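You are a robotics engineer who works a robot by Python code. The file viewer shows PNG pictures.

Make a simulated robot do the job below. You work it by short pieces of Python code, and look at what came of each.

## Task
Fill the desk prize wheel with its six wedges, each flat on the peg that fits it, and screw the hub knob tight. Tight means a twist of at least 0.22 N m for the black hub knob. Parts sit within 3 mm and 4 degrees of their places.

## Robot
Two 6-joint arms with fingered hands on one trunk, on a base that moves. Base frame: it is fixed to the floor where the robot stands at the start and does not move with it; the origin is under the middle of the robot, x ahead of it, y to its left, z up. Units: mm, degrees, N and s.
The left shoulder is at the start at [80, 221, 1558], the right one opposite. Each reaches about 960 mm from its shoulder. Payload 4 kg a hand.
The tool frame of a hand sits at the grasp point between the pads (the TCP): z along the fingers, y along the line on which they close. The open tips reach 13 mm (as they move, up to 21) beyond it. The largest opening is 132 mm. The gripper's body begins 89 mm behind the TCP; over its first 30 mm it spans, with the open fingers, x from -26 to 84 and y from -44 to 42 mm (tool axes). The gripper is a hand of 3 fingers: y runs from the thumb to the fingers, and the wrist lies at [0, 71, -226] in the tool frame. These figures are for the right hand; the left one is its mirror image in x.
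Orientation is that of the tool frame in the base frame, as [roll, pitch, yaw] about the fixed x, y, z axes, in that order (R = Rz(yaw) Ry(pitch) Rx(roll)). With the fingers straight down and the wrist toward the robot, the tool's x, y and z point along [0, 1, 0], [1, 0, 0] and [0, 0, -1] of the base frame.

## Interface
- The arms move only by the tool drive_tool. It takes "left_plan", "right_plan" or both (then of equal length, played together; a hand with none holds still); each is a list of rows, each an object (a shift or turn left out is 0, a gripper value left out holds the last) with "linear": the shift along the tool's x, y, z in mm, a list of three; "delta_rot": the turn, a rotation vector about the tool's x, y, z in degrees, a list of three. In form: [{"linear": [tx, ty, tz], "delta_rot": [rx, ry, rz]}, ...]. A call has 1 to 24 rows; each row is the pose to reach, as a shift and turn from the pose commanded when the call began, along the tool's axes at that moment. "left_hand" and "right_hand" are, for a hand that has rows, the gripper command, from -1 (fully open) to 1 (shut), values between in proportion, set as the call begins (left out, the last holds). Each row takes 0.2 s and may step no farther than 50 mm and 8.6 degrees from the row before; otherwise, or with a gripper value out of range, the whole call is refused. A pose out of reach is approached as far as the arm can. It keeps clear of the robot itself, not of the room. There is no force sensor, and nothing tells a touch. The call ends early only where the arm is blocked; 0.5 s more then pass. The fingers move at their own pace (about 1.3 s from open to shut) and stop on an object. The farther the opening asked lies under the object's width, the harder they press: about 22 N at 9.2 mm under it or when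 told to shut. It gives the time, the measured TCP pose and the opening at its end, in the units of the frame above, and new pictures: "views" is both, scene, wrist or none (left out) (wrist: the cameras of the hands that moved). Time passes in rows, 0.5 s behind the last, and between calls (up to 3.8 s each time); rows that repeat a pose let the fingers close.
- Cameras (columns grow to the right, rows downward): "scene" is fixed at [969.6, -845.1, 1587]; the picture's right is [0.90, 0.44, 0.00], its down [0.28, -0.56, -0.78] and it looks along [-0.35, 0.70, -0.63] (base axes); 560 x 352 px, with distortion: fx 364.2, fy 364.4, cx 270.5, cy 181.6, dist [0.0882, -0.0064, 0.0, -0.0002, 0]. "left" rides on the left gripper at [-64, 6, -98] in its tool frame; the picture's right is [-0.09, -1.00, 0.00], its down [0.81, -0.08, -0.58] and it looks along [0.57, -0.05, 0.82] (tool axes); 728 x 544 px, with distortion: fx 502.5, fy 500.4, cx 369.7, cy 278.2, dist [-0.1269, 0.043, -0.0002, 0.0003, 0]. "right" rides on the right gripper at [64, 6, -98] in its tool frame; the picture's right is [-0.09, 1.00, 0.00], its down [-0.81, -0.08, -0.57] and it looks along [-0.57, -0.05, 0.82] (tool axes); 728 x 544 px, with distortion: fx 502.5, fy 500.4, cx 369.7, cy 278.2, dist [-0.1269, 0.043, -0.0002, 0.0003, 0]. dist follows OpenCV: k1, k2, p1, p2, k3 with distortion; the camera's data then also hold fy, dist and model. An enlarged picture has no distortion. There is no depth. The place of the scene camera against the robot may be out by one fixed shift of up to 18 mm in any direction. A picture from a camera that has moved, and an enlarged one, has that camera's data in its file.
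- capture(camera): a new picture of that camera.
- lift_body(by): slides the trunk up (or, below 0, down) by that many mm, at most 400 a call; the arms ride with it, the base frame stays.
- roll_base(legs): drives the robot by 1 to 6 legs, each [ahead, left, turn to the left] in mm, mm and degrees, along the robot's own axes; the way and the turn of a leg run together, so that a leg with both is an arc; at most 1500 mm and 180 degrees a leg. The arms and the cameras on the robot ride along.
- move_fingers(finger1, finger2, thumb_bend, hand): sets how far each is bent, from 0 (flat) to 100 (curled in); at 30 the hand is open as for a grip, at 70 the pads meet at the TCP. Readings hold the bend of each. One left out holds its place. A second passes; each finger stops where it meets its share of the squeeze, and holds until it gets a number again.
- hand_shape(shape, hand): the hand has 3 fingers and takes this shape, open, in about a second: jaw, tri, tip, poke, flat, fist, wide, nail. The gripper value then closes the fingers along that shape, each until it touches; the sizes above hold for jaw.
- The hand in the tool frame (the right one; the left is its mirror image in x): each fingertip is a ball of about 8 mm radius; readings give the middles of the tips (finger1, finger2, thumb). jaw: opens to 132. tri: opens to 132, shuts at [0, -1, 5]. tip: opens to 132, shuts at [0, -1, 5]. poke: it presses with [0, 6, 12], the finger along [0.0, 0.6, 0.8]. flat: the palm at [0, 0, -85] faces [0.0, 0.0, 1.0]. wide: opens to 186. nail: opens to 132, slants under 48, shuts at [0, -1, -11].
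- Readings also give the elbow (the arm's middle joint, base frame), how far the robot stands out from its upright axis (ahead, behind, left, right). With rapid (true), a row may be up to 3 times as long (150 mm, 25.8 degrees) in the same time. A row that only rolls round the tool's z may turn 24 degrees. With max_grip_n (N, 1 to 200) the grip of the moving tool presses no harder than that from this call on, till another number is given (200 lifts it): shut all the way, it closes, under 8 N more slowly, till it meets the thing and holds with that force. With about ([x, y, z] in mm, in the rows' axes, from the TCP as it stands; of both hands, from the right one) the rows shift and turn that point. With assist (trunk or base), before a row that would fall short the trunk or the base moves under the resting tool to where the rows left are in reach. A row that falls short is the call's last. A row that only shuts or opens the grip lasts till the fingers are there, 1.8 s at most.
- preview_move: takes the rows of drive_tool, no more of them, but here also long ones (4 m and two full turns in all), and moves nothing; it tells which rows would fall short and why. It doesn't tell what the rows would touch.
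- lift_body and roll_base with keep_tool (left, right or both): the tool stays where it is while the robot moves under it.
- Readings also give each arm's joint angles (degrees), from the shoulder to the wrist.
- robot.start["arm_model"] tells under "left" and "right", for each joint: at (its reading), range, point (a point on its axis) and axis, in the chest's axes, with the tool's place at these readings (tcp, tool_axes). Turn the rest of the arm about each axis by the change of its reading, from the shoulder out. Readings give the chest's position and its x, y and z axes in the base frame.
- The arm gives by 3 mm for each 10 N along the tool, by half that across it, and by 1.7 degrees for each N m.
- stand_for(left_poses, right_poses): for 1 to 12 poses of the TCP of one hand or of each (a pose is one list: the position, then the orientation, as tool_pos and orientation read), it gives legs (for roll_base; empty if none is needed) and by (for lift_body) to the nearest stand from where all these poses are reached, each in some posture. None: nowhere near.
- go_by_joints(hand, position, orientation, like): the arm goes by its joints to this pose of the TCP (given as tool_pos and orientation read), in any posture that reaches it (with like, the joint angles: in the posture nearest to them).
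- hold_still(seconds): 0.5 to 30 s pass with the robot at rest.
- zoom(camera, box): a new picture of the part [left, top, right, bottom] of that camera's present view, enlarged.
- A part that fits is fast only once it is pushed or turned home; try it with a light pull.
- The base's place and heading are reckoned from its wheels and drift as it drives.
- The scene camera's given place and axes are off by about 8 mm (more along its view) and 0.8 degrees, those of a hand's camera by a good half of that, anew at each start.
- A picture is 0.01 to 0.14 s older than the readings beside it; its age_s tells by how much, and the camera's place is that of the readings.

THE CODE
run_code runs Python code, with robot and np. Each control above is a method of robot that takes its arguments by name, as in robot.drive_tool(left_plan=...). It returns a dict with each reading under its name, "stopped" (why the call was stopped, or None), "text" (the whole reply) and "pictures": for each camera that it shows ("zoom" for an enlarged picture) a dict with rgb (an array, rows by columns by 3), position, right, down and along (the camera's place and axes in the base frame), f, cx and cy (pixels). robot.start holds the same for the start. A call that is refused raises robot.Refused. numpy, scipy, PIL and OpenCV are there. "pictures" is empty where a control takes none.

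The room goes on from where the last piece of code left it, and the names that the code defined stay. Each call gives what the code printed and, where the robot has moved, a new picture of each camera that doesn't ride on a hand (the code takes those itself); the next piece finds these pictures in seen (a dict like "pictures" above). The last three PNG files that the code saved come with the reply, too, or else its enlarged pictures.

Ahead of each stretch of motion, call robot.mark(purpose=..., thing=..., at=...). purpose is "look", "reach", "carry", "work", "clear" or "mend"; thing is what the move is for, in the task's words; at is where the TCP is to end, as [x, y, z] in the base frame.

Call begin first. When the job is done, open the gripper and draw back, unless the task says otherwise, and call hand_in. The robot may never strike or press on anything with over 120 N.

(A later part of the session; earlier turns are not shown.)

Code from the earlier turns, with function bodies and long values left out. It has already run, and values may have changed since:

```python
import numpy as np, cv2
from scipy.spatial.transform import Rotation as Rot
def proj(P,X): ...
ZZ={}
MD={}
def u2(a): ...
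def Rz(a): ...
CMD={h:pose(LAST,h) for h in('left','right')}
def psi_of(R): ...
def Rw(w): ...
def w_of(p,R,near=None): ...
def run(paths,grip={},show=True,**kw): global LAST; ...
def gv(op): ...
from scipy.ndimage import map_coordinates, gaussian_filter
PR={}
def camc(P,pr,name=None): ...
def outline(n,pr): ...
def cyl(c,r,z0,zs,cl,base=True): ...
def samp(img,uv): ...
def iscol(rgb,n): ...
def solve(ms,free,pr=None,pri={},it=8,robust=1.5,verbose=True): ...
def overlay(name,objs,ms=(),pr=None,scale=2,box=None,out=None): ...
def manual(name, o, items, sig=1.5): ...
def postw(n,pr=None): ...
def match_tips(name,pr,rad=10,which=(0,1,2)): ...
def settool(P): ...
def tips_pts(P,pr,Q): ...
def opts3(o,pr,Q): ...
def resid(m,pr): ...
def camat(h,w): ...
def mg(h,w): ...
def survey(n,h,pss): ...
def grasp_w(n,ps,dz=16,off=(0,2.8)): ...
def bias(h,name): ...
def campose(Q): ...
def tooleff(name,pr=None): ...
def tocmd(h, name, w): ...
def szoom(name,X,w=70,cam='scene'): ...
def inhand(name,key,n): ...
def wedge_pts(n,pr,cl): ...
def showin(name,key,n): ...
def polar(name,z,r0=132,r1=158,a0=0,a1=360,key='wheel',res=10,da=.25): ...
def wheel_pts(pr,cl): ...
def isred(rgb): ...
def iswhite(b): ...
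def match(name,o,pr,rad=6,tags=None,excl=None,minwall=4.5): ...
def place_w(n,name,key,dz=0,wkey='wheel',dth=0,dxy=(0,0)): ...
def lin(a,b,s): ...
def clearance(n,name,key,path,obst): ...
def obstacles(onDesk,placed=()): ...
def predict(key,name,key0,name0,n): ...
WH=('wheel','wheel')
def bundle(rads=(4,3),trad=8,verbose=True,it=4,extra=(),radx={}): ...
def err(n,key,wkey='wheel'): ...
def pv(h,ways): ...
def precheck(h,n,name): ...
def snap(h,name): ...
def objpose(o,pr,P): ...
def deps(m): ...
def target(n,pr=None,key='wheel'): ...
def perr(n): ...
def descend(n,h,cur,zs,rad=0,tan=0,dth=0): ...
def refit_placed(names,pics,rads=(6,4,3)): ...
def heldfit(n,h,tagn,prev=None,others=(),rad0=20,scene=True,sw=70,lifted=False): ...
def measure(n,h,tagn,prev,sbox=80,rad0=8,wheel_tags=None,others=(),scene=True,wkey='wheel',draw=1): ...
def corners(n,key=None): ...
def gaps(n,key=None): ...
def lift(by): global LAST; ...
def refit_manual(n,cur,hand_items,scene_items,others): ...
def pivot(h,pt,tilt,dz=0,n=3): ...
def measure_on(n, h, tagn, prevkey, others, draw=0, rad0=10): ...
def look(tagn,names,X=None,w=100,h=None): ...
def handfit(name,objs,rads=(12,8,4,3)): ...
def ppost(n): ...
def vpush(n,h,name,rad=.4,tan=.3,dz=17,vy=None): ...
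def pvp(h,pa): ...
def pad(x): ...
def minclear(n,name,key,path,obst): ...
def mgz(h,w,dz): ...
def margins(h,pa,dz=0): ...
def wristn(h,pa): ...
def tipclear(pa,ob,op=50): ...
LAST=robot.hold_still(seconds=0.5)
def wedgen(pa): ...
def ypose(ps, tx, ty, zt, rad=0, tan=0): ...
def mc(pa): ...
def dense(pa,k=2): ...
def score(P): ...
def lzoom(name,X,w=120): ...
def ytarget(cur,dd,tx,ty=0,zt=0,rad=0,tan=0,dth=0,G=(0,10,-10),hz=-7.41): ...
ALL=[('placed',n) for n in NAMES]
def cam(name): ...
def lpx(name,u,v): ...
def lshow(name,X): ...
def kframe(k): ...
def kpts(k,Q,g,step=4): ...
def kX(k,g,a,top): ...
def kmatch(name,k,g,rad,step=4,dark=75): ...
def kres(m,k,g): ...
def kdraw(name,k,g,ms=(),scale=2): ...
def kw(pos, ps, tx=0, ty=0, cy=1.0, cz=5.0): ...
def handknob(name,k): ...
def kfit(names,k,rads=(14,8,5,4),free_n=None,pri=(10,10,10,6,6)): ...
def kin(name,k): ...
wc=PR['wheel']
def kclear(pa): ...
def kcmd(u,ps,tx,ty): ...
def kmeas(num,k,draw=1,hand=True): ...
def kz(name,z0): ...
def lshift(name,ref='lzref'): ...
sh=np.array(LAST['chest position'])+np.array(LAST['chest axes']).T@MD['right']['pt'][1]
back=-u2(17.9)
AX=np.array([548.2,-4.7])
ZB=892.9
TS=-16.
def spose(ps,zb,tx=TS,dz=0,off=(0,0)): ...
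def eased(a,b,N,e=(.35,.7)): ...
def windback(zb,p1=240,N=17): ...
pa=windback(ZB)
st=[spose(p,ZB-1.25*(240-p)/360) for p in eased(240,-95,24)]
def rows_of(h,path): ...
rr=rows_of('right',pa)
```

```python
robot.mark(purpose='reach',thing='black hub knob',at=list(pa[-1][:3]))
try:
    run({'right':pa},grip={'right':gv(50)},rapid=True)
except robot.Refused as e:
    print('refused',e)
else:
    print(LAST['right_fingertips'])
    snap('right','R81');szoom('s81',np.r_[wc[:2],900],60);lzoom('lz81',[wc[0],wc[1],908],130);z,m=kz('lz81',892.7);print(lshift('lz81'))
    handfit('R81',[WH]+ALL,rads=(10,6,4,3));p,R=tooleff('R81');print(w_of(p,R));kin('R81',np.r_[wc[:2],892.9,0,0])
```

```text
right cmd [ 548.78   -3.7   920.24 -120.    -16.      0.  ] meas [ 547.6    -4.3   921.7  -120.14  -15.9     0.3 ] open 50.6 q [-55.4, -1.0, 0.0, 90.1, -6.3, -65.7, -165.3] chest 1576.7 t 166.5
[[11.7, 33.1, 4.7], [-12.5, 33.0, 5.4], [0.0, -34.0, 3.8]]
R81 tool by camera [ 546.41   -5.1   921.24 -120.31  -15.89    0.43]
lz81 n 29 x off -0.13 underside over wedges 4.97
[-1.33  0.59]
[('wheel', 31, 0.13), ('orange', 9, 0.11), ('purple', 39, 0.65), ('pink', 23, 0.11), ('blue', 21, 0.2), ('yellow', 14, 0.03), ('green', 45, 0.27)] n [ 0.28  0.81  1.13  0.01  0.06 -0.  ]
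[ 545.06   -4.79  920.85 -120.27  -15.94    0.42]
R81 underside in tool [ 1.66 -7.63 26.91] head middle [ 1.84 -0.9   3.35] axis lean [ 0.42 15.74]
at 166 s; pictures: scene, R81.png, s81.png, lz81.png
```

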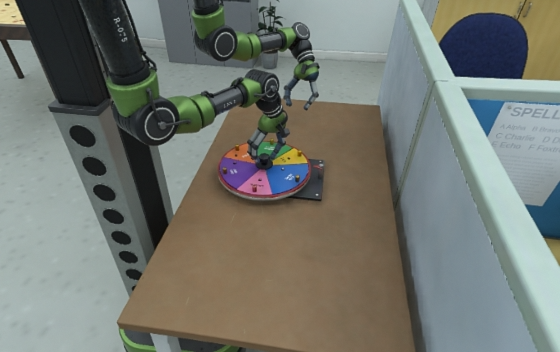

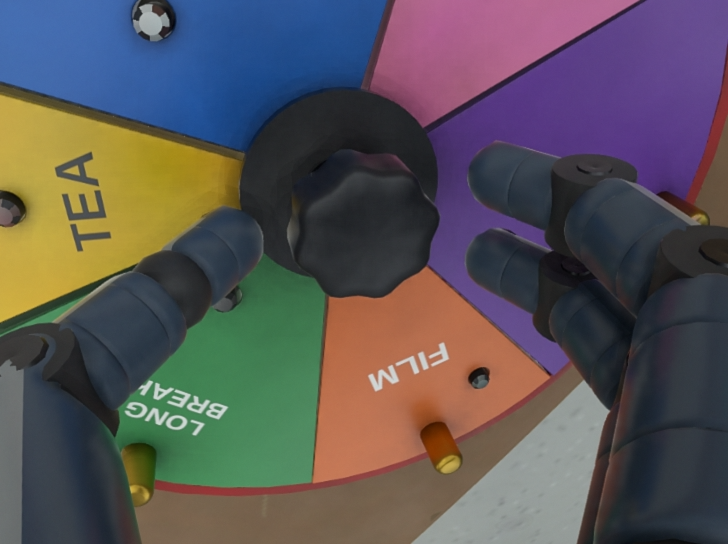

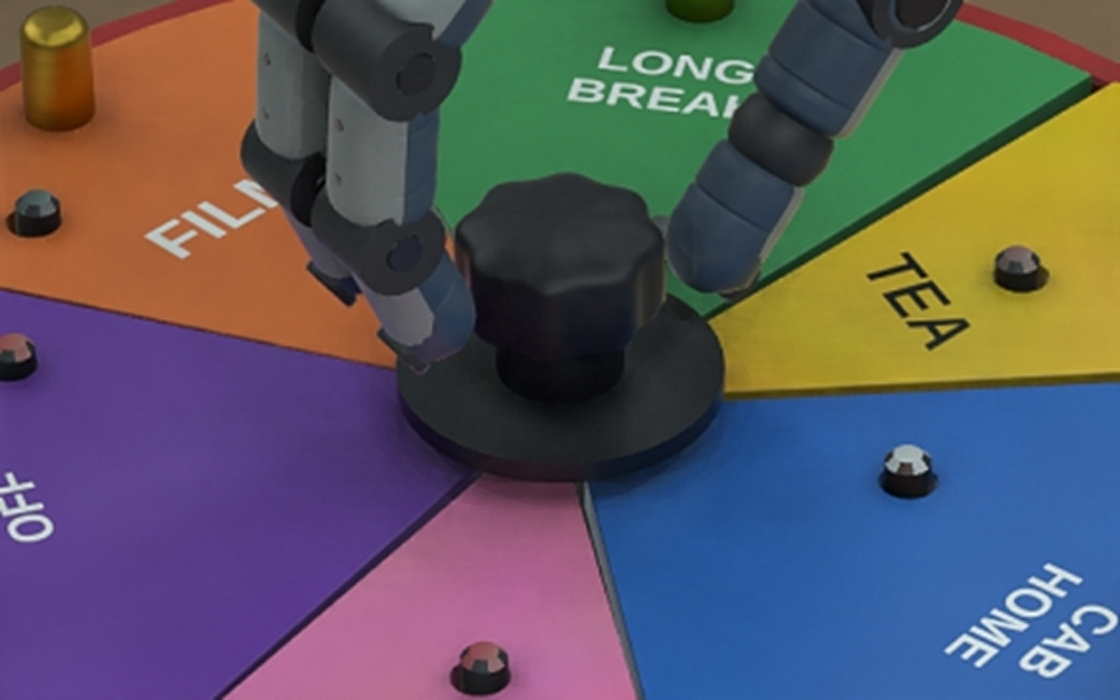

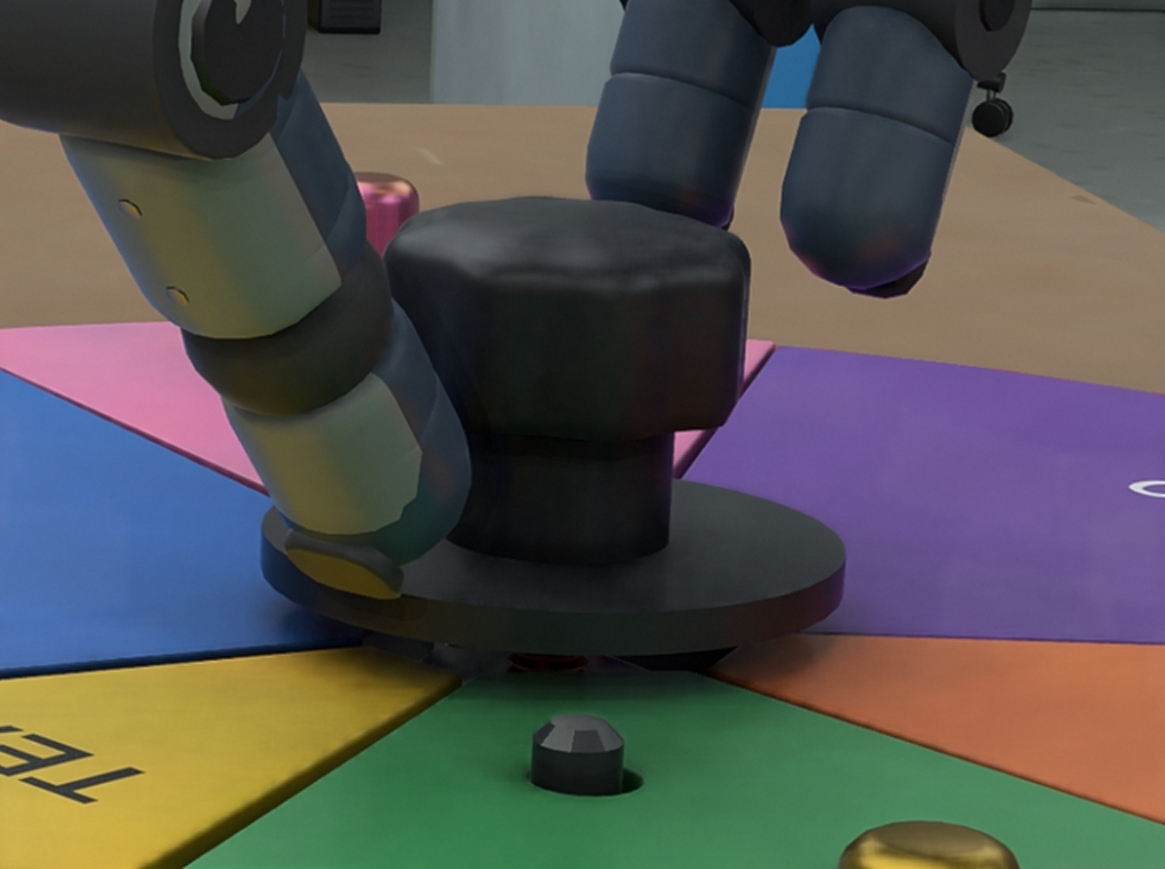

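```python
g=spose(240,ZB,dz=0.4,off=(1.4,0))
run({'right':[g,g,g,g]},grip={'right':1});print(LAST['right_fingertips'],LAST['right_bend'])
def kcheck(num,z0,pic=True):
    a,b='R%d'%num,'lz%d'%num
    snap('right',a);lzoom(b,[wc[0],wc[1],908],130);z,m=kz(b,z0);s=lshift(b);z+=(s[1]-1.0)*0.152;print('shift',s,'-> gap %.2f'%(z-888.07))
    handfit(a,[WH]+ALL,rads=(10,6,4,3));p,R=tooleff(a);print('true',w_of(p,R).round(2),'cmd',w_of(*CMD['right']).round(2));kin(a,np.r_[wc[:2],z,0,0])
    T=np.array(LAST['right_fingertips'])@R.T+p;print('tips: radius',np.hypot(*(T[:,:2]-wc[:2]).T).round(1),'height on knob',(T[:,2]-z).round(1));return z
z=kcheck(82,ZB)
```

```text
right cmd [ 550.18   -3.7   920.64 -120.    -16.      0.  ] meas [ 547.6    -3.4   921.7  -120.24  -15.9     0.3 ] open 29.9 q [-55.0, -1.0, 0.0, 90.2, -6.2, -65.8, -165.6] chest 1576.6 t 168.0
[[12.5, 21.1, 4.9], [-11.9, 20.6, 5.2], [-0.1, -25.1, 4.3]] [62.0, 62.0, 60.0]
R82 tool by camera [ 547.45   -4.72  921.36 -120.32  -15.91    0.32]
lz82 n 37 x off -0.15 underside over wedges 5.02
shift [-1.17  0.29] -> gap 4.91
[('wheel', 30, 0.17), ('orange', 3, 0.12), ('purple', 30, 0.81), ('pink', 25, 0.25), ('blue', 23, 0.17), ('yellow', 18, 0.07), ('green', 38, 0.24)] n [ 0.83 -0.03  0.15  0.08  0.    0.08]
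true [ 547.01   -5.49  921.37 -120.37  -15.97    0.41] cmd [ 550.18   -3.7   920.64 -120.    -16.      0.  ]
R82 underside in tool [-0.37 -7.39 27.41] head middle [-0.2  -0.65  3.86] axis lean [ 0.41 15.76]
tips: radius [24.7 23.9 23.4] height on knob [29.6 29.  17.4]
at 168 s; pictures: scene, R82.png, lz82.png
```

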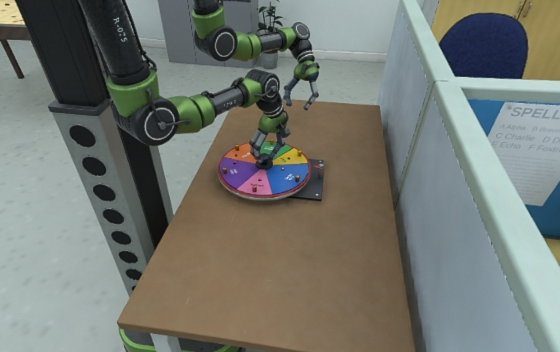

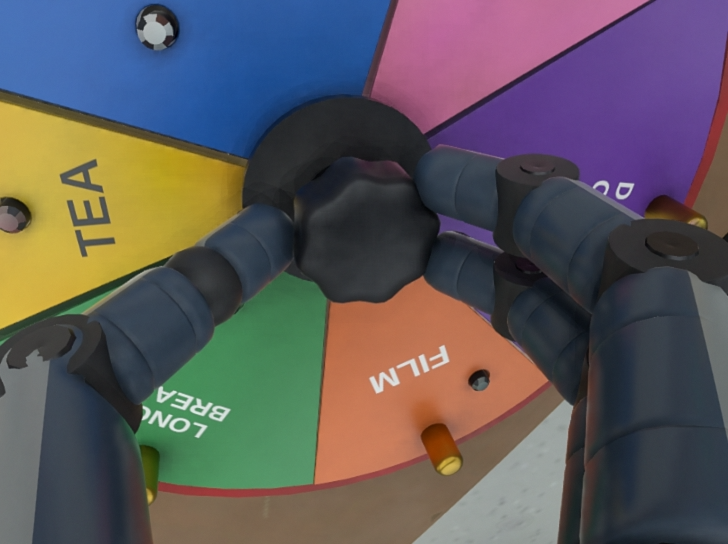

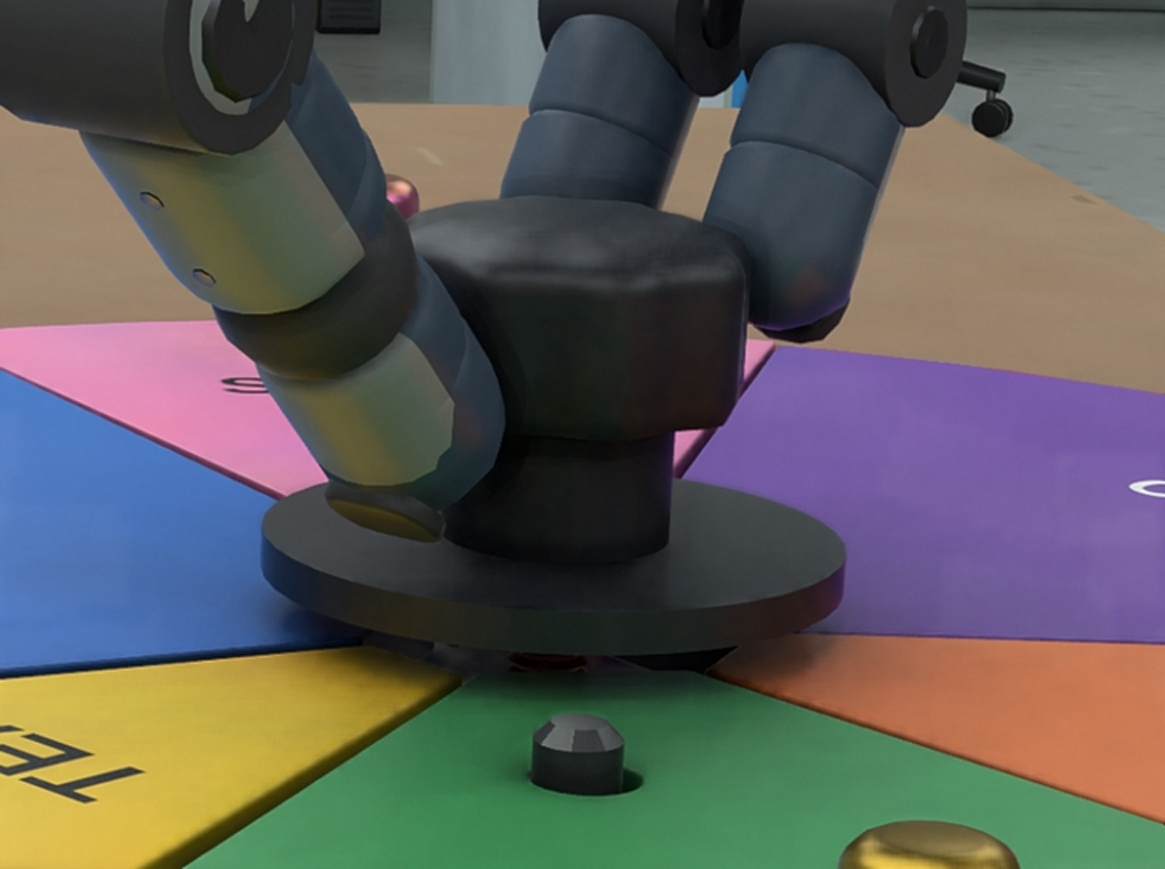

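```python
def stroke(zb,p0=240,p1=-95,N=24,dz=0.4,off0=1.4):
    return [spose(p,zb-1.25*(p0-p)/360,dz=dz,off=(np.interp(p,[120,240],[0.3,off0]),0)) for p in eased(p0,p1,N)]
st=stroke(ZB);t=pvp('right',st);print(t)
if 'every row' in t:
    robot.mark(purpose='work',thing='black hub knob',at=list(st[-1][:3]))
    run({'right':st},rapid=True);print(LAST['right_fingertips'],LAST['right_bend'])
    z=kcheck(83,z-1.16)
```

```text
every row is in reach
right cmd [548.6   -3.55 919.47 -95.   -16.     0.  ] meas [546.8   -3.8  921.   -94.96 -15.8   -0.3 ] open 28.5 q [-54.5, -1.1, 0.0, 90.1, 5.7, -65.4, 166.2] chest 1576.8 t 173.4
[[11.3, 19.4, 5.3], [-12.2, 20.4, 5.1], [-0.4, -24.4, 2.9]] [63.0, 63.0, 60.0]
R83 tool by camera [546.77  -4.62 920.22 -95.22 -15.77  -0.06]
lz83 n 46 x off -0.33 underside over wedges 3.94
shift [ 0.44 -0.28] -> gap 3.75
[('wheel', 30, 0.21), ('orange', 30, 0.26), ('purple', 17, 0.15), ('pink', 36, 0.12), ('blue', 20, 0.17), ('yellow', 16, 0.1), ('green', 41, 0.21)] n [ 0.07 -0.37  0.19 -0.04  0.24 -0.05]
true [546.78  -5.26 920.06 -95.05 -15.93  -0.16] cmd [548.6   -3.55 919.47 -95.   -16.     0.  ]
R83 underside in tool [-0.01 -7.24 27.3 ] head middle [-0.08 -0.52  3.74] axis lean [-0.16 15.72]
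tips: radius [22.7 23.8 23.2] height on knob [28.4 29.  18.8]
at 173 s; pictures: scene, R83.png, lz83.png
```

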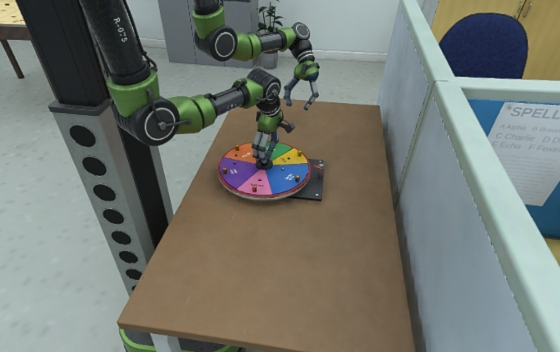

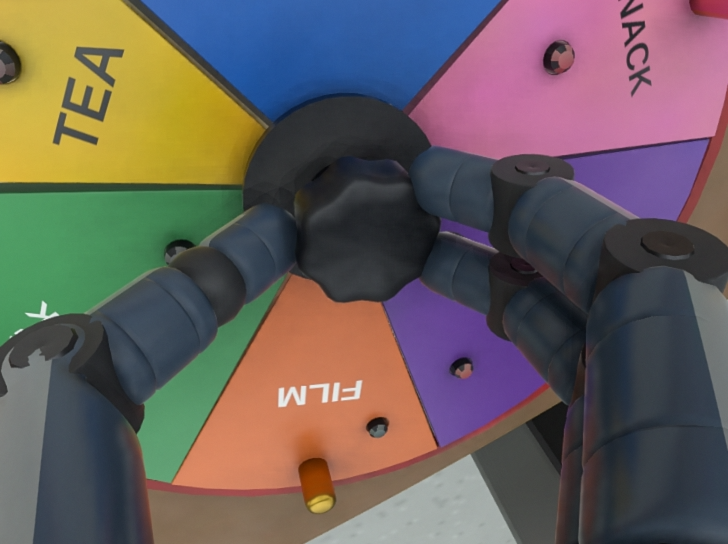

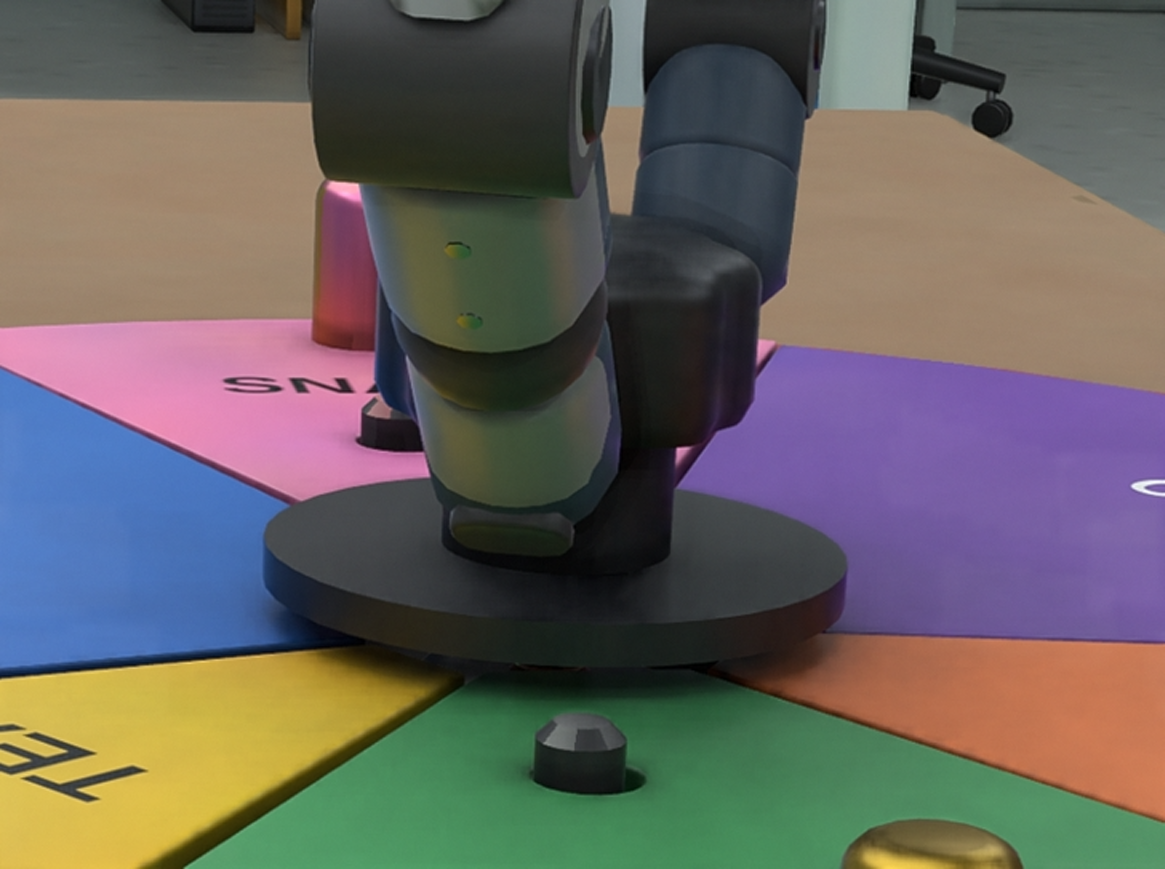

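```python
def windback(zb,p1=240,N=17,dz1=1.0):
    w0=w_of(*CMD['right'],near=-92);p0=w0[3];ps=eased(p0,p1,N);out=[w0+[0,0,0.5,0,0,0],w0+[0,0,2.0,0,0,0]]
    for p in ps:
        tx=np.interp(p,[p0,p0+100,120,170,p1],[w0[4],-17.3,-17.3,TS,TS]);dz=np.interp(p,[p0,p0+30,p1-40,p1],[2.8,3.8,3.8,dz1])
        out.append(spose(p,zb,tx,dz,off=(np.interp(p,[120,240],[0.3,1.4]),0)))
    return out
def cycle(zb,p1=-95,N=24):
    pa=windback(zb);t=pvp('right',pa)
    if 'every row' not in t:print(t);return False
    robot.mark(purpose='reach',thing='black hub knob',at=list(pa[-1][:3]))
    r=run({'right':pa},grip={'right':gv(50)},rapid=True,show=False)
    if r['stopped']:return False
    r=run({'right':[pa[-1]]},grip={'right':1},show=False);print('grip',r['right_opening'],r['right_fingertips'],r['time_s'])
    if r['stopped'] or not 25<r['right_opening']<35:return False
    st=stroke(zb,p1=p1,N=N,dz=0.8);t=pvp('right',st)
    if 'every row' not in t:print(t);return False
    robot.mark(purpose='work',thing='black hub knob',at=list(st[-1][:3]))
    r=run({'right':st},rapid=True);return not r['stopped']
ok=cycle(z);print(ok)
z=kcheck(84,z-1.16)
```

```text
grip 29.7 [[11.9, 21.0, 5.7], [-12.3, 20.5, 5.0], [0.0, -23.3, 2.5]] 180.2
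right cmd [548.6   -3.55 918.79 -95.   -16.     0.  ] meas [546.3   -2.4  921.3  -94.91 -16.     0.1 ] open 29.8 q [-54.7, -0.9, 0.0, 89.9, 5.6, -65.5, 166.2] chest 1577.6 t 185.6
True
R84 tool by camera [547.28  -4.54 919.34 -94.97 -15.95  -0.01]
lz84 n 46 x off -0.24 underside over wedges 2.72
shift [-0.33  0.14] -> gap 2.59
[('wheel', 30, 0.25), ('orange', 30, 0.21), ('purple', 17, 0.14), ('pink', 36, 0.13), ('blue', 20, 0.15), ('yellow', 16, 0.06), ('green', 40, 0.15)] n [-0.14  0.82  0.15 -0.02  0.18  0.05]
true [546.47  -4.53 919.73 -94.91 -16.12  -0.06] cmd [548.6   -3.55 918.79 -95.   -16.     0.  ]
R84 underside in tool [ 0.31 -6.89 28.28] head middle [ 0.28 -0.08  4.74] axis lean [-0.06 15.91]
tips: radius [23.1 23.5 22.9] height on knob [29.9 30.  20.2]
at 186 s; pictures: scene, R84.png, lz84.png
```

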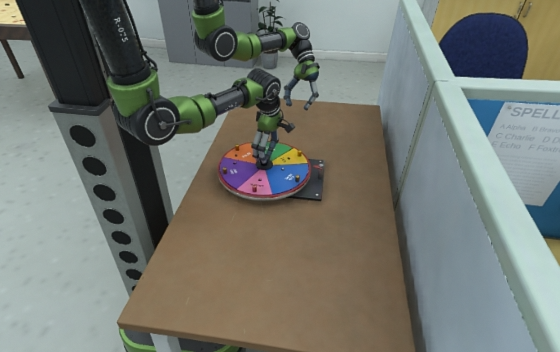

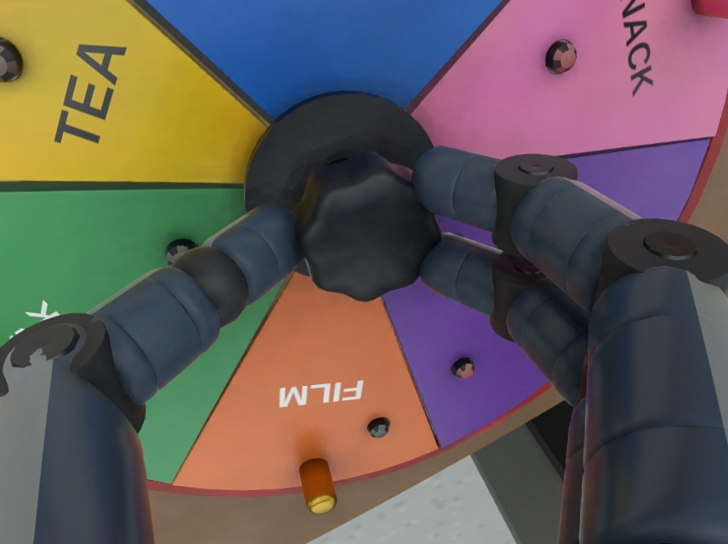

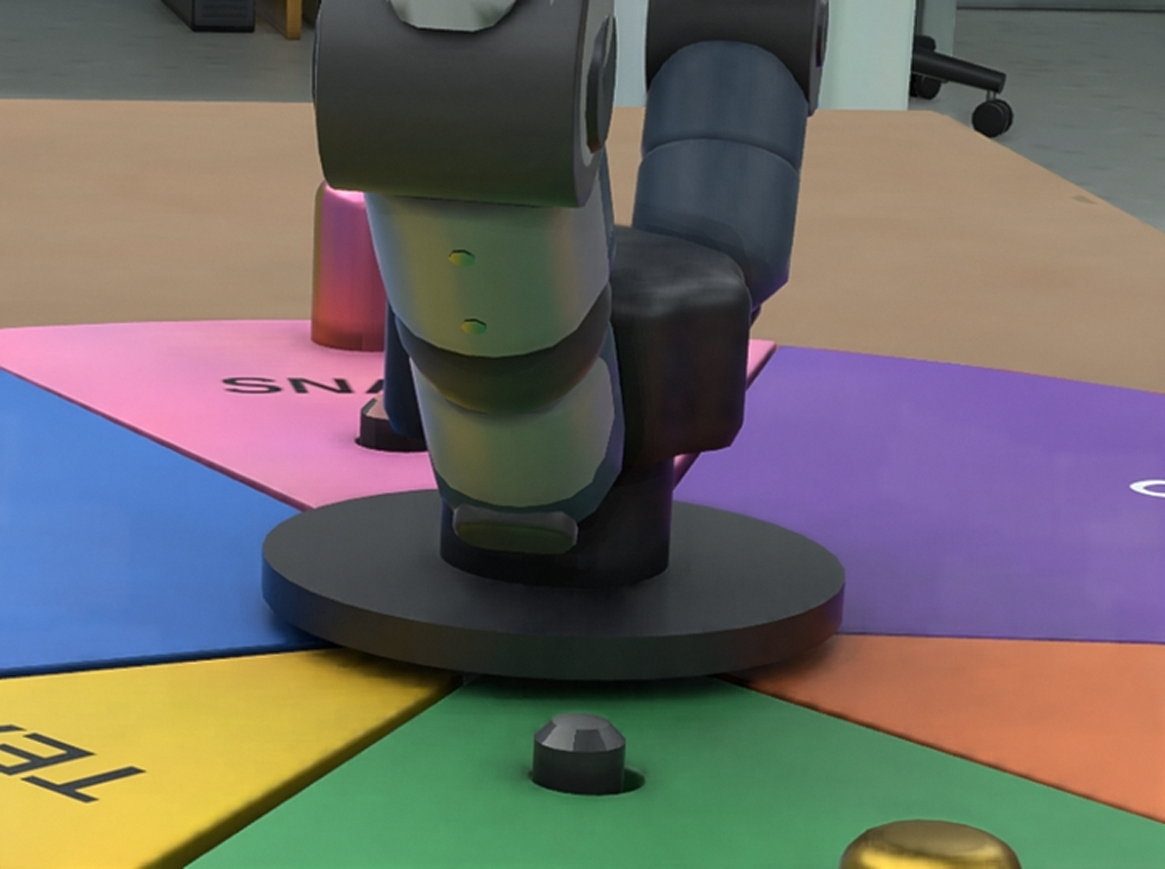

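```python
ok=cycle(z);print(ok)
z=kcheck(85,z-1.16)
```

```text
grip 29.4 [[12.1, 20.8, 4.7], [-12.4, 21.9, 4.6], [0.3, -22.9, 4.1]] 192.3
right cmd [548.6   -3.55 917.63 -95.   -16.     0.  ] meas [547.5   -3.1  920.6  -94.93 -15.8    0.2 ] open 28.7 q [-54.8, -1.1, 0.0, 89.9, 5.3, -65.1, 166.2] chest 1577.1 t 197.7
True
R85 tool by camera [547.64  -4.18 919.37 -94.94 -15.77   0.36]
lz85 n 44 x off -0.55 underside over wedges 1.69
shift [ 2.19 -0.7 ] -> gap 1.43
[('wheel', 30, 0.18), ('orange', 30, 0.23), ('purple', 16, 0.12), ('pink', 34, 0.13), ('blue', 21, 0.13), ('yellow', 16, 0.11), ('green', 39, 0.1)] n [ 0.07 -0.56  0.98 -0.09  0.15 -0.  ]
true [547.29  -4.78 918.47 -94.87 -15.88   0.23] cmd [548.6   -3.55 917.63 -95.   -16.     0.  ]
R85 underside in tool [-0.68 -6.91 28.16] head middle [-0.58 -0.21  4.59] axis lean [ 0.23 15.68]
tips: radius [23.9 23.  22.6] height on knob [29.6 30.3 20.3]
at 198 s; pictures: scene, R85.png, lz85.png
```

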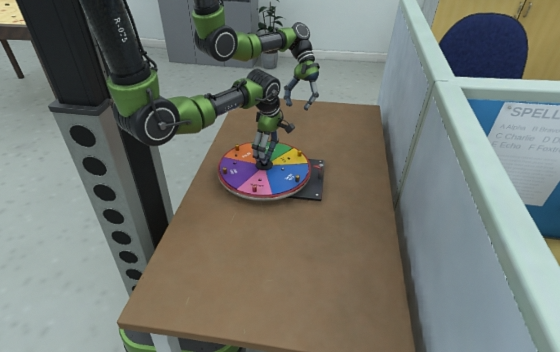

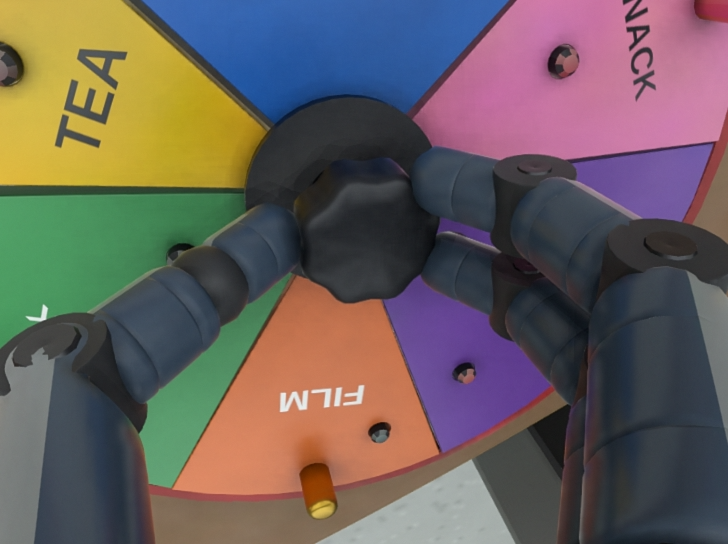

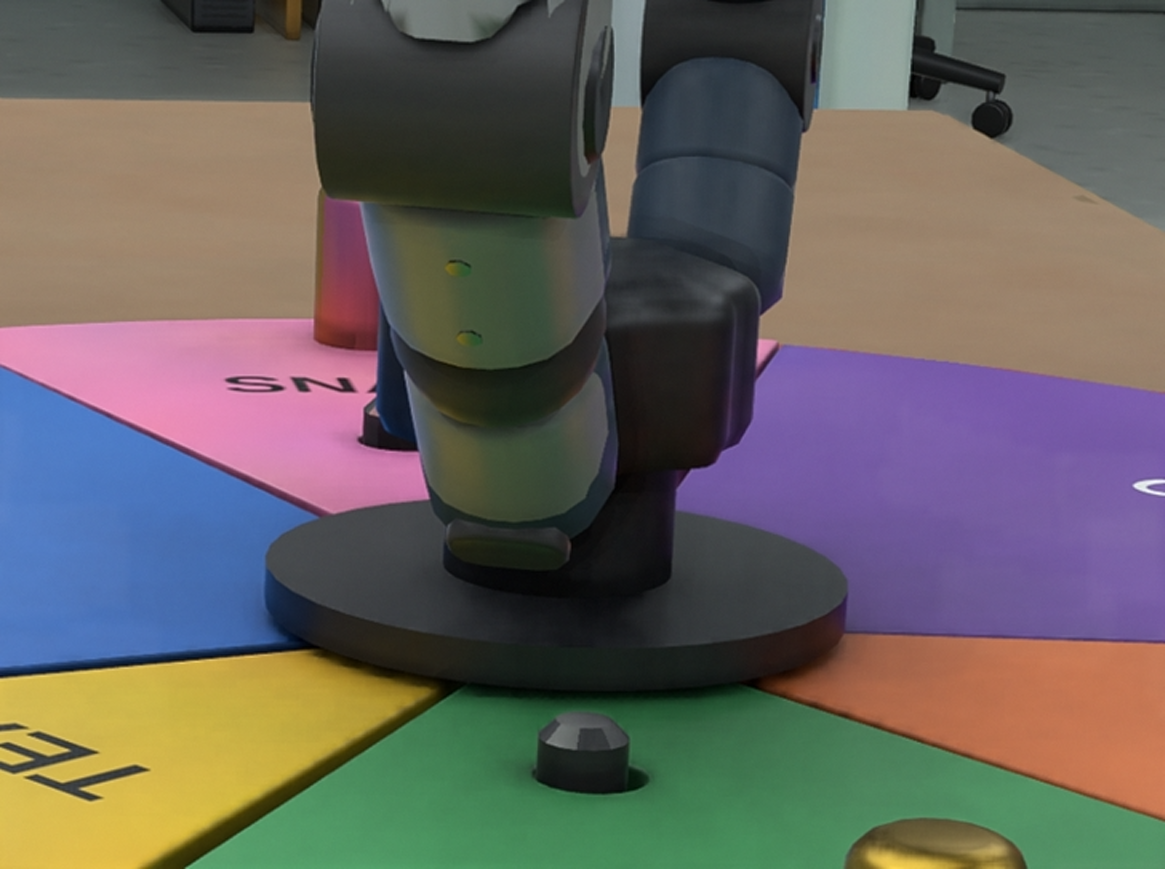

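```python
def lobes(name,z):
    P=ZZ[name];Q=cam(name);img=gaussian_filter(P['rgb'].astype(float),(.6,.6,0));p,R=tooleff(name);ps=w_of(p,R)[3]
    a=np.radians(ps-90+np.arange(-48,49,1.5));rr=np.arange(13.5,21,.1);out=[]
    for x in a:
        uv=proj(Q,np.c_[wc[0]+rr*np.cos(x),wc[1]+rr*np.sin(x),z+30.5+0*rr]);c_=samp(img,uv);ch=c_.max(1)-c_.min(1);g=np.gradient(ch);j=np.argmax(g);lo,hi=max(j-5,0),j+6;w=np.clip(g[lo:hi]-.5*g[j],0,None)
        out.append(((w@rr[lo:hi])/w.sum(),ch[-1]))
    out=np.array(out);ok=out[:,1]>45;a=a[ok];r=out[ok,0]
    A=np.c_[1+0*a,np.cos(a),np.sin(a),np.cos(8*a),np.sin(8*a)];x=np.linalg.lstsq(A,r,rcond=None)[0]
    ph=np.degrees(np.arctan2(x[4],x[3]))/8;print(name,'n',len(a),'lobe angle %.1f (mod 45)'%(ph%45),'in hand %.1f'%((ph-ps)%45),'amp %.2f'%np.hypot(x[3],x[4]),'rms %.2f'%np.std(A@x-r));return ph%45
for nm,zz in(('R79',893.3),('R80',893),('R81',893),('R82',893),('R83',891.8),('R84',890.7),('R85',889.5)):lobes(nm,zz)
ok=cycle(z,p1=-20,N=19);print(ok)
z=kcheck(86,z-0.9);lobes('R86',z)
```

```text
R79 n 58 lobe angle 22.9 (mod 45) in hand 21.2 amp 0.77 rms 0.06
R80 n 59 lobe angle 20.6 (mod 45) in hand 22.6 amp 0.78 rms 0.07
R81 n 63 lobe angle 21.0 (mod 45) in hand 6.3 amp 0.83 rms 0.23
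R82 n 58 lobe angle 20.7 (mod 45) in hand 6.0 amp 0.81 rms 0.18
R83 n 56 lobe angle 3.1 (mod 45) in hand 8.1 amp 0.77 rms 0.06
R84 n 55 lobe angle 30.1 (mod 45) in hand 35.0 amp 0.73 rms 0.39
R85 n 57 lobe angle 10.1 (mod 45) in hand 15.0 amp 0.77 rms 0.06
grip 29.3 [[11.9, 21.2, 5.4], [-11.3, 21.2, 4.7], [0.4, -23.3, 3.6]] 204.4
right cmd [547.41  -4.3  916.73 -20.   -16.    -0.  ] meas [545.1  -4.1 919.8 -19.9 -15.8  -0. ] open 28.8 q [-54.1, -0.3, 0.0, 89.0, 24.2, -88.0, 91.1] chest 1576.8 t 208.8
True
R86 tool by camera [543.84  -4.41 919.4  -19.89 -15.86   0.08]
lz86 n 43 x off -0.11 underside over wedges 0.57
shift [-1.36  0.62] -> gap 0.51
[('wheel', 28, 0.15), ('orange', 0, None), ('purple', 52, 0.19), ('pink', 17, 0.09), ('blue', 11, 1.83), ('yellow', 8, 0.26), ('green', 20, 0.51)] n [ 0.65 -0.47  1.44 -0.14 -0.06  0.62]
true [544.44  -5.42 918.3  -20.45 -16.15   0.06] cmd [547.41  -4.3  916.73 -20.   -16.    -0.  ]
R86 underside in tool [ 0.4  -6.16 29.16] head middle [0.42 0.65 5.62] axis lean [ 0.06 15.94]
tips: radius [22.2 22.3 23.6] height on knob [30.5 30.7 19.8]
R86 n 52 lobe angle 17.3 (mod 45) in hand 37.8 amp 0.83 rms 0.09
at 209 s; pictures: scene, R86.png, lz86.png
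```

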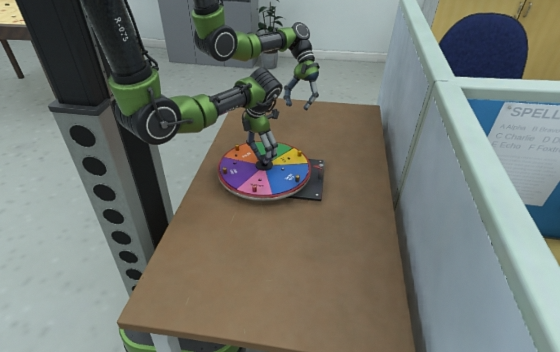

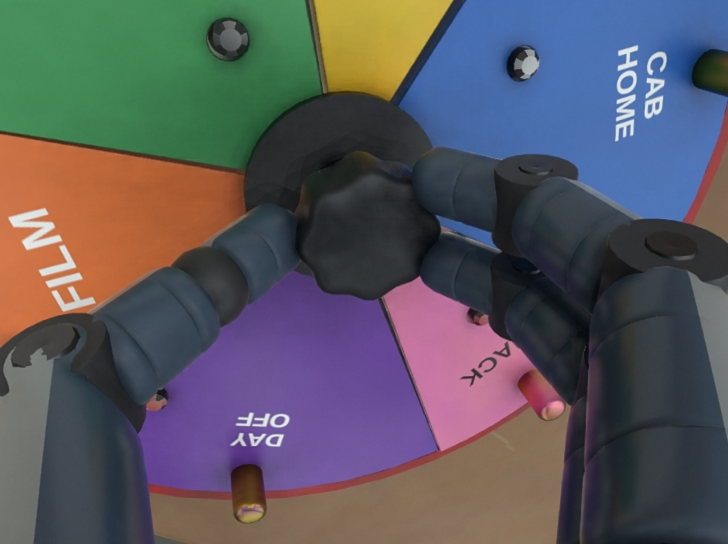

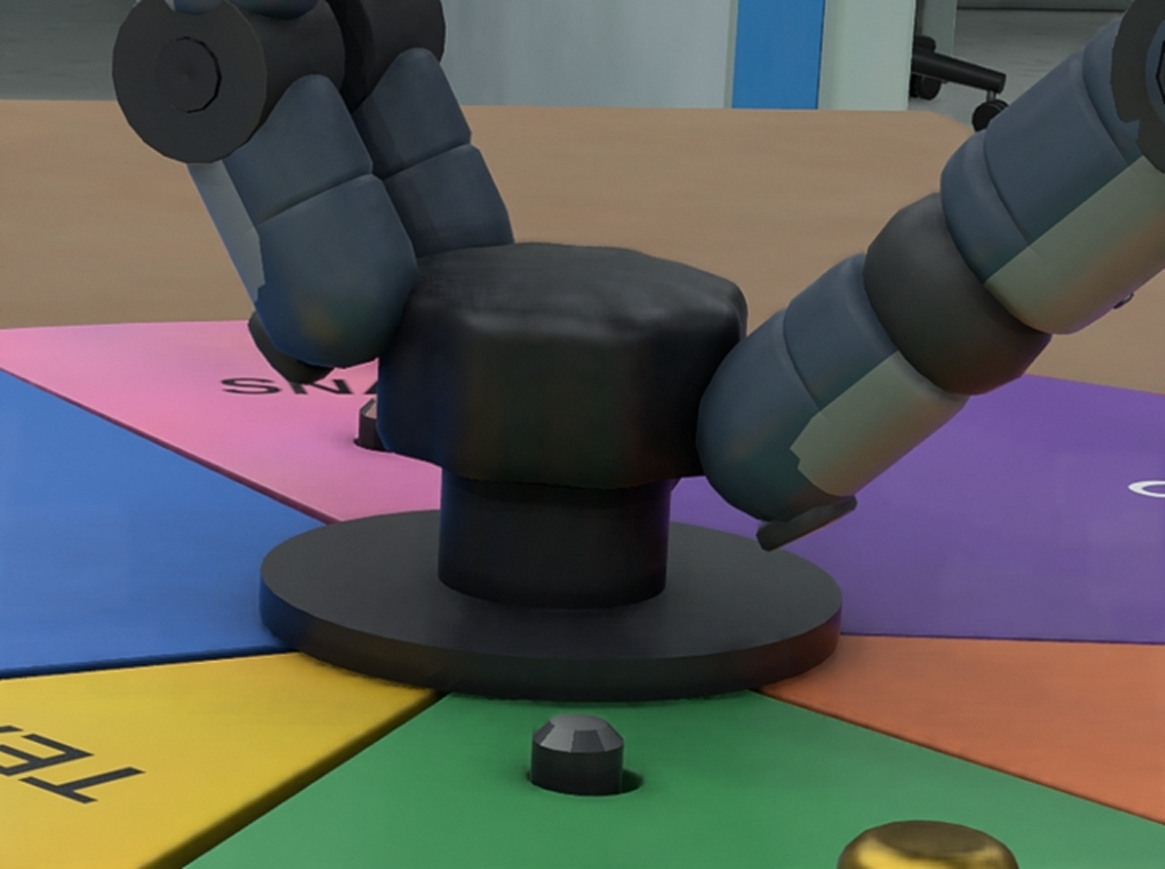

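```python
st=[spose(p,z-1.25*(-20-p)/360,dz=0.6,off=(0.5,0)) for p in eased(-20,-95,10,e=(.6,))];print(pvp('right',st))
robot.mark(purpose='work',thing='black hub knob',at=list(st[-1][:3]))
run({'right':st});print(LAST['right_fingertips'])
z=kcheck(87,z-0.25);lobes('R87',z)
```

```text
every row is in reach
right cmd [548.8   -3.55 916.26 -95.   -16.     0.  ] meas [547.8   -3.   918.9  -95.19 -15.8   -0.1 ] open 28.8 q [-54.5, -1.0, 0.0, 89.7, 5.7, -65.0, 166.2] chest 1578.1 t 211.4
[[11.8, 19.7, 3.9], [-12.3, 20.0, 4.8], [0.4, -23.3, 3.6]]
R87 tool by camera [547.54  -4.38 919.54 -95.14 -15.72   0.09]
lz87 n 45 x off -0.31 underside over wedges 0.43
shift [ 0.1  -0.07] -> gap 0.27
[('wheel', 29, 0.15), ('orange', 31, 0.18), ('purple', 17, 0.12), ('pink', 31, 0.14), ('blue', 20, 0.25), ('yellow', 16, 0.07), ('green', 40, 0.15)] n [-0.21 -0.69  1.93 -0.18  0.17 -0.01]
true [546.61  -4.85 917.85 -95.06 -15.84  -0.13] cmd [548.8   -3.55 916.26 -95.   -16.     0.  ]
R87 underside in tool [ 0.18 -7.16 28.64] head middle [ 0.13 -0.48  5.07] axis lean [-0.13 15.63]
tips: radius [22.4 23.2 22.4] height on knob [31.1 30.4 19.7]
R87 n 56 lobe angle 36.6 (mod 45) in hand 41.7 amp 0.81 rms 0.07
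at 211 s; pictures: scene, R87.png, lz87.png
```

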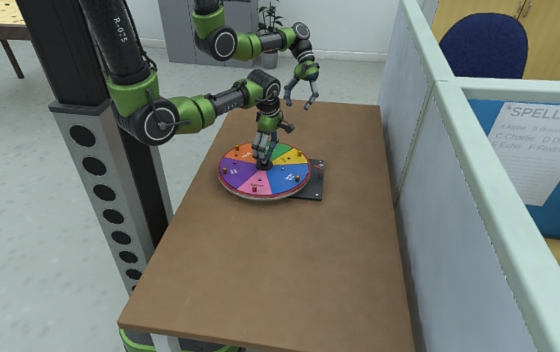

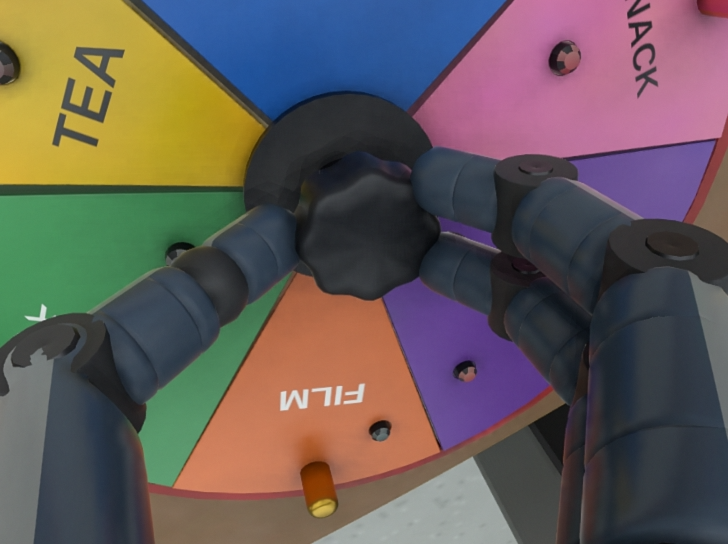

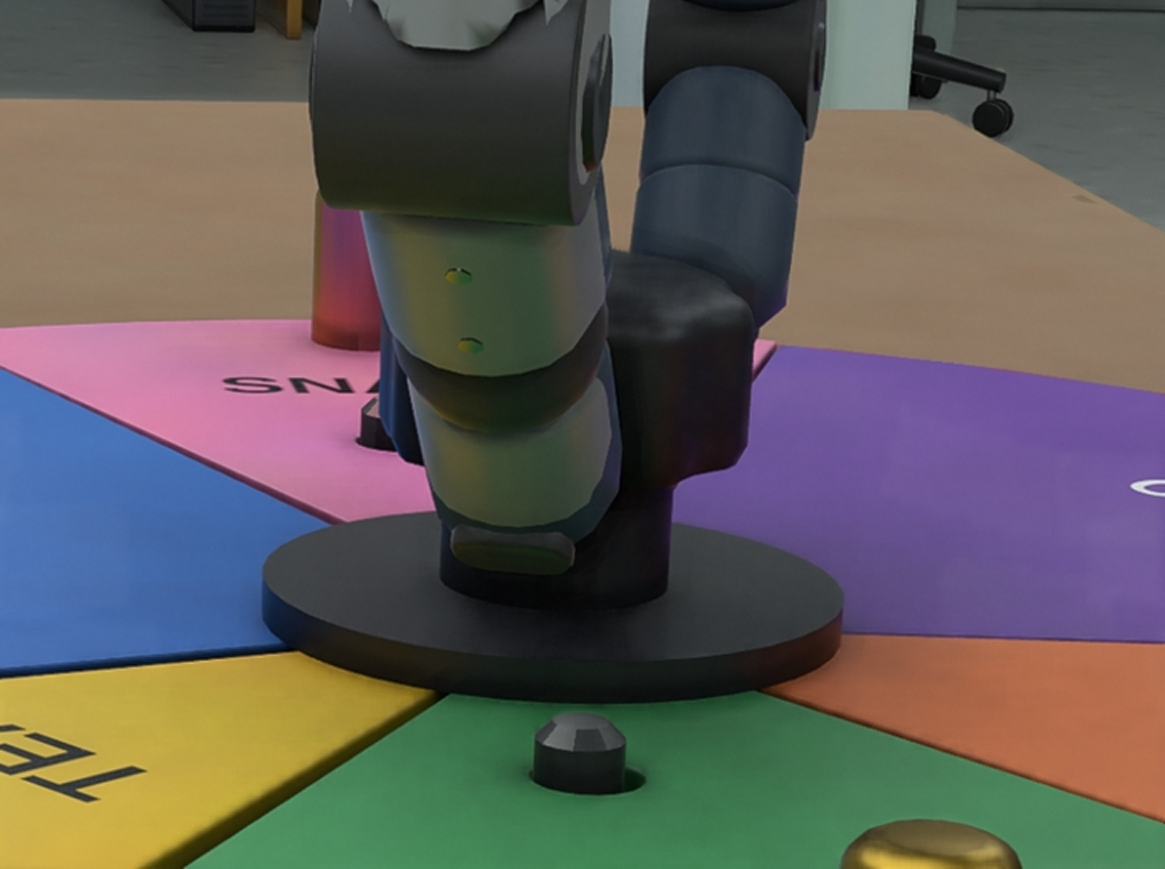

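```python
TF=-5.;w0=w_of(*CMD['right'],near=-92);pa=[w0+[0,0,0.3,0,0,0],w0+[0,0,1.5,0,0,0]]
for p in eased(-95,18,7):
    s=(p+95)/113;pa.append(spose(p,z,np.interp(s,[0,.9],[-16,TF]),np.interp(s,[0,.3,.7,1],[2.2,3,2.5,0.0]),off=(0.4,0)))
t=pvp('right',pa);print(t,margins('right',pa))
if 'every row' in t:
    robot.mark(purpose='reach',thing='black hub knob',at=list(pa[-1][:3]))
    run({'right':pa},grip={'right':gv(50)},rapid=True)
    snap('right','R88');handfit('R88',[WH]+ALL,rads=(10,6,4,3));print(w_of(*tooleff('R88')));kin('R88',np.r_[wc[:2],z,0,0]);lobes('R88',z)
```

```text
every row is in reach [ 6.8  6.7 15.6 33.5 39.8 29.  17.   9.3  6.1]
right cmd [548.25  -4.81 915.82  18.    -5.    -0.  ] meas [546.5  -4.9 918.8  17.9  -4.8   0.1] open 49.6 q [-49.0, 4.8, 0.0, 82.0, 27.4, -109.2, 52.8] chest 1578.1 t 215.4
R88 tool by camera [545.35  -4.82 918.15  17.96  -4.79   0.17]
[('wheel', 30, 0.12), ('orange', 18, 0.09), ('purple', 36, 0.77), ('pink', 37, 0.09), ('blue', 27, 0.08), ('yellow', 20, 0.07), ('green', 15, 0.23)] n [0.78 0.32 0.85 0.1  0.05 0.11]
[546.4   -5.16 917.6   17.9   -4.91   0.26]
R88 underside in tool [-0.8  -2.46 29.16] head middle [-0.68 -0.37  4.75] axis lean [0.26 4.9 ]
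R88 n 59 lobe angle 36.2 (mod 45) in hand 18.3 amp 0.76 rms 0.44
at 215 s; pictures: scene, R88.png
```

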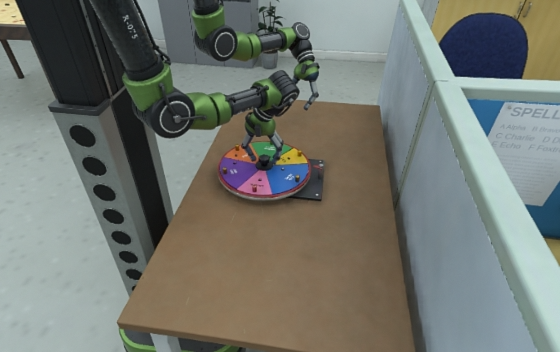

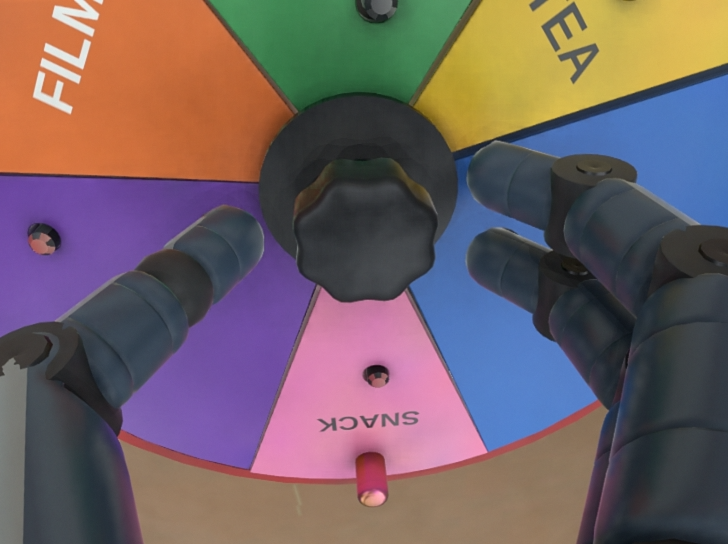

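```python
run({'right':[pa[-1]]},grip={'right':1});print(LAST['right_fingertips'],LAST['right_bend'])
z=kcheck(89,z);lobes('R89',z)
ZF=z
def tturn(p0,p1,N):
    st=[spose(p,ZF-0.1,TF,0,off=(0.4,0)) for p in np.linspace(p0,p1,N+1)[1:]]
    robot.mark(purpose='work',thing='black hub knob',at=list(st[-1][:3]))
    run({'right':st});print(LAST['right_fingertips'],LAST['right_bend'])
tturn(18,-12,5)
z=kcheck(90,z);lobes('R90',z)
```

```text
right cmd [548.25  -4.81 915.82  18.    -5.    -0.  ] meas [546.1  -4.2 917.3  18.   -4.8   0.1] open 27.9 q [-49.0, 4.8, 0.0, 81.8, 27.4, -109.1, 52.7] chest 1577.7 t 217.1
[[12.7, 19.7, 4.6], [-12.0, 20.9, 4.2], [0.0, -22.4, 3.9]] [63.0, 62.0, 61.0]
R89 tool by camera [544.68  -5.91 917.27  17.92  -4.8    0.06]
lz89 n 46 x off -0.01 underside over wedges 0.31
shift [-2.11  0.51] -> gap 0.24
[('wheel', 27, 0.19), ('orange', 18, 0.11), ('purple', 34, 0.7), ('pink', 37, 0.1), ('blue', 16, 0.1), ('yellow', 20, 0.09), ('green', 15, 0.15)] n [1.27 0.08 0.58 0.23 0.04 0.08]
true [546.05  -5.56 916.71  17.88  -4.9    0.29] cmd [548.25  -4.81 915.82  18.    -5.    -0.  ]
R89 underside in tool [-0.53 -1.93 28.34] head middle [-0.41  0.16  3.93] axis lean [0.29 4.89]
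tips: radius [23.5 23.7 22.5] height on knob [25.6 25.9 22.6]
R89 n 56 lobe angle 36.2 (mod 45) in hand 18.3 amp 0.75 rms 0.43
right cmd [548.24  -4.62 915.69 -12.    -5.     0.  ] meas [546.2   -5.3  917.2  -11.99  -5.    -0.2 ] open 27.4 q [-47.4, 1.3, 0.0, 85.9, 34.1, -95.0, 77.8] chest 1577.8 t 218.7
[[12.7, 19.7, 4.6], [-12.0, 20.9, 4.2], [0.0, -22.4, 3.9]] [63.0, 62.0, 61.0]
R90 tool by camera [545.01  -5.94 915.07 -11.99  -4.88  -0.03]
lz90 n 45 x off -0.09 underside over wedges 0.20
shift [-1.81  0.94] -> gap 0.19
[('wheel', 24, 0.14), ('orange', 1, 2.57), ('purple', 27, 0.37), ('pink', 52, 0.1), ('blue', 10, 0.49), ('yellow', 9, 0.36), ('green', 6, 0.97)] n [ 1.14 -0.69 -1.56 -0.03  0.12  0.05]
true [546.68  -4.99 916.11 -11.95  -5.01  -0.07] cmd [548.24  -4.62 915.69 -12.    -5.     0.  ]
R90 underside in tool [-0.74 -2.31 27.75] head middle [-0.77 -0.17  3.35] axis lean [-0.07  5.  ]
tips: radius [24.  23.9 22.1] height on knob [25.  25.5 22. ]
R90 n 59 lobe angle 6.5 (mod 45) in hand 18.4 amp 0.76 rms 0.03
at 219 s; pictures: scene, lz89.png, R90.png, lz90.png
```

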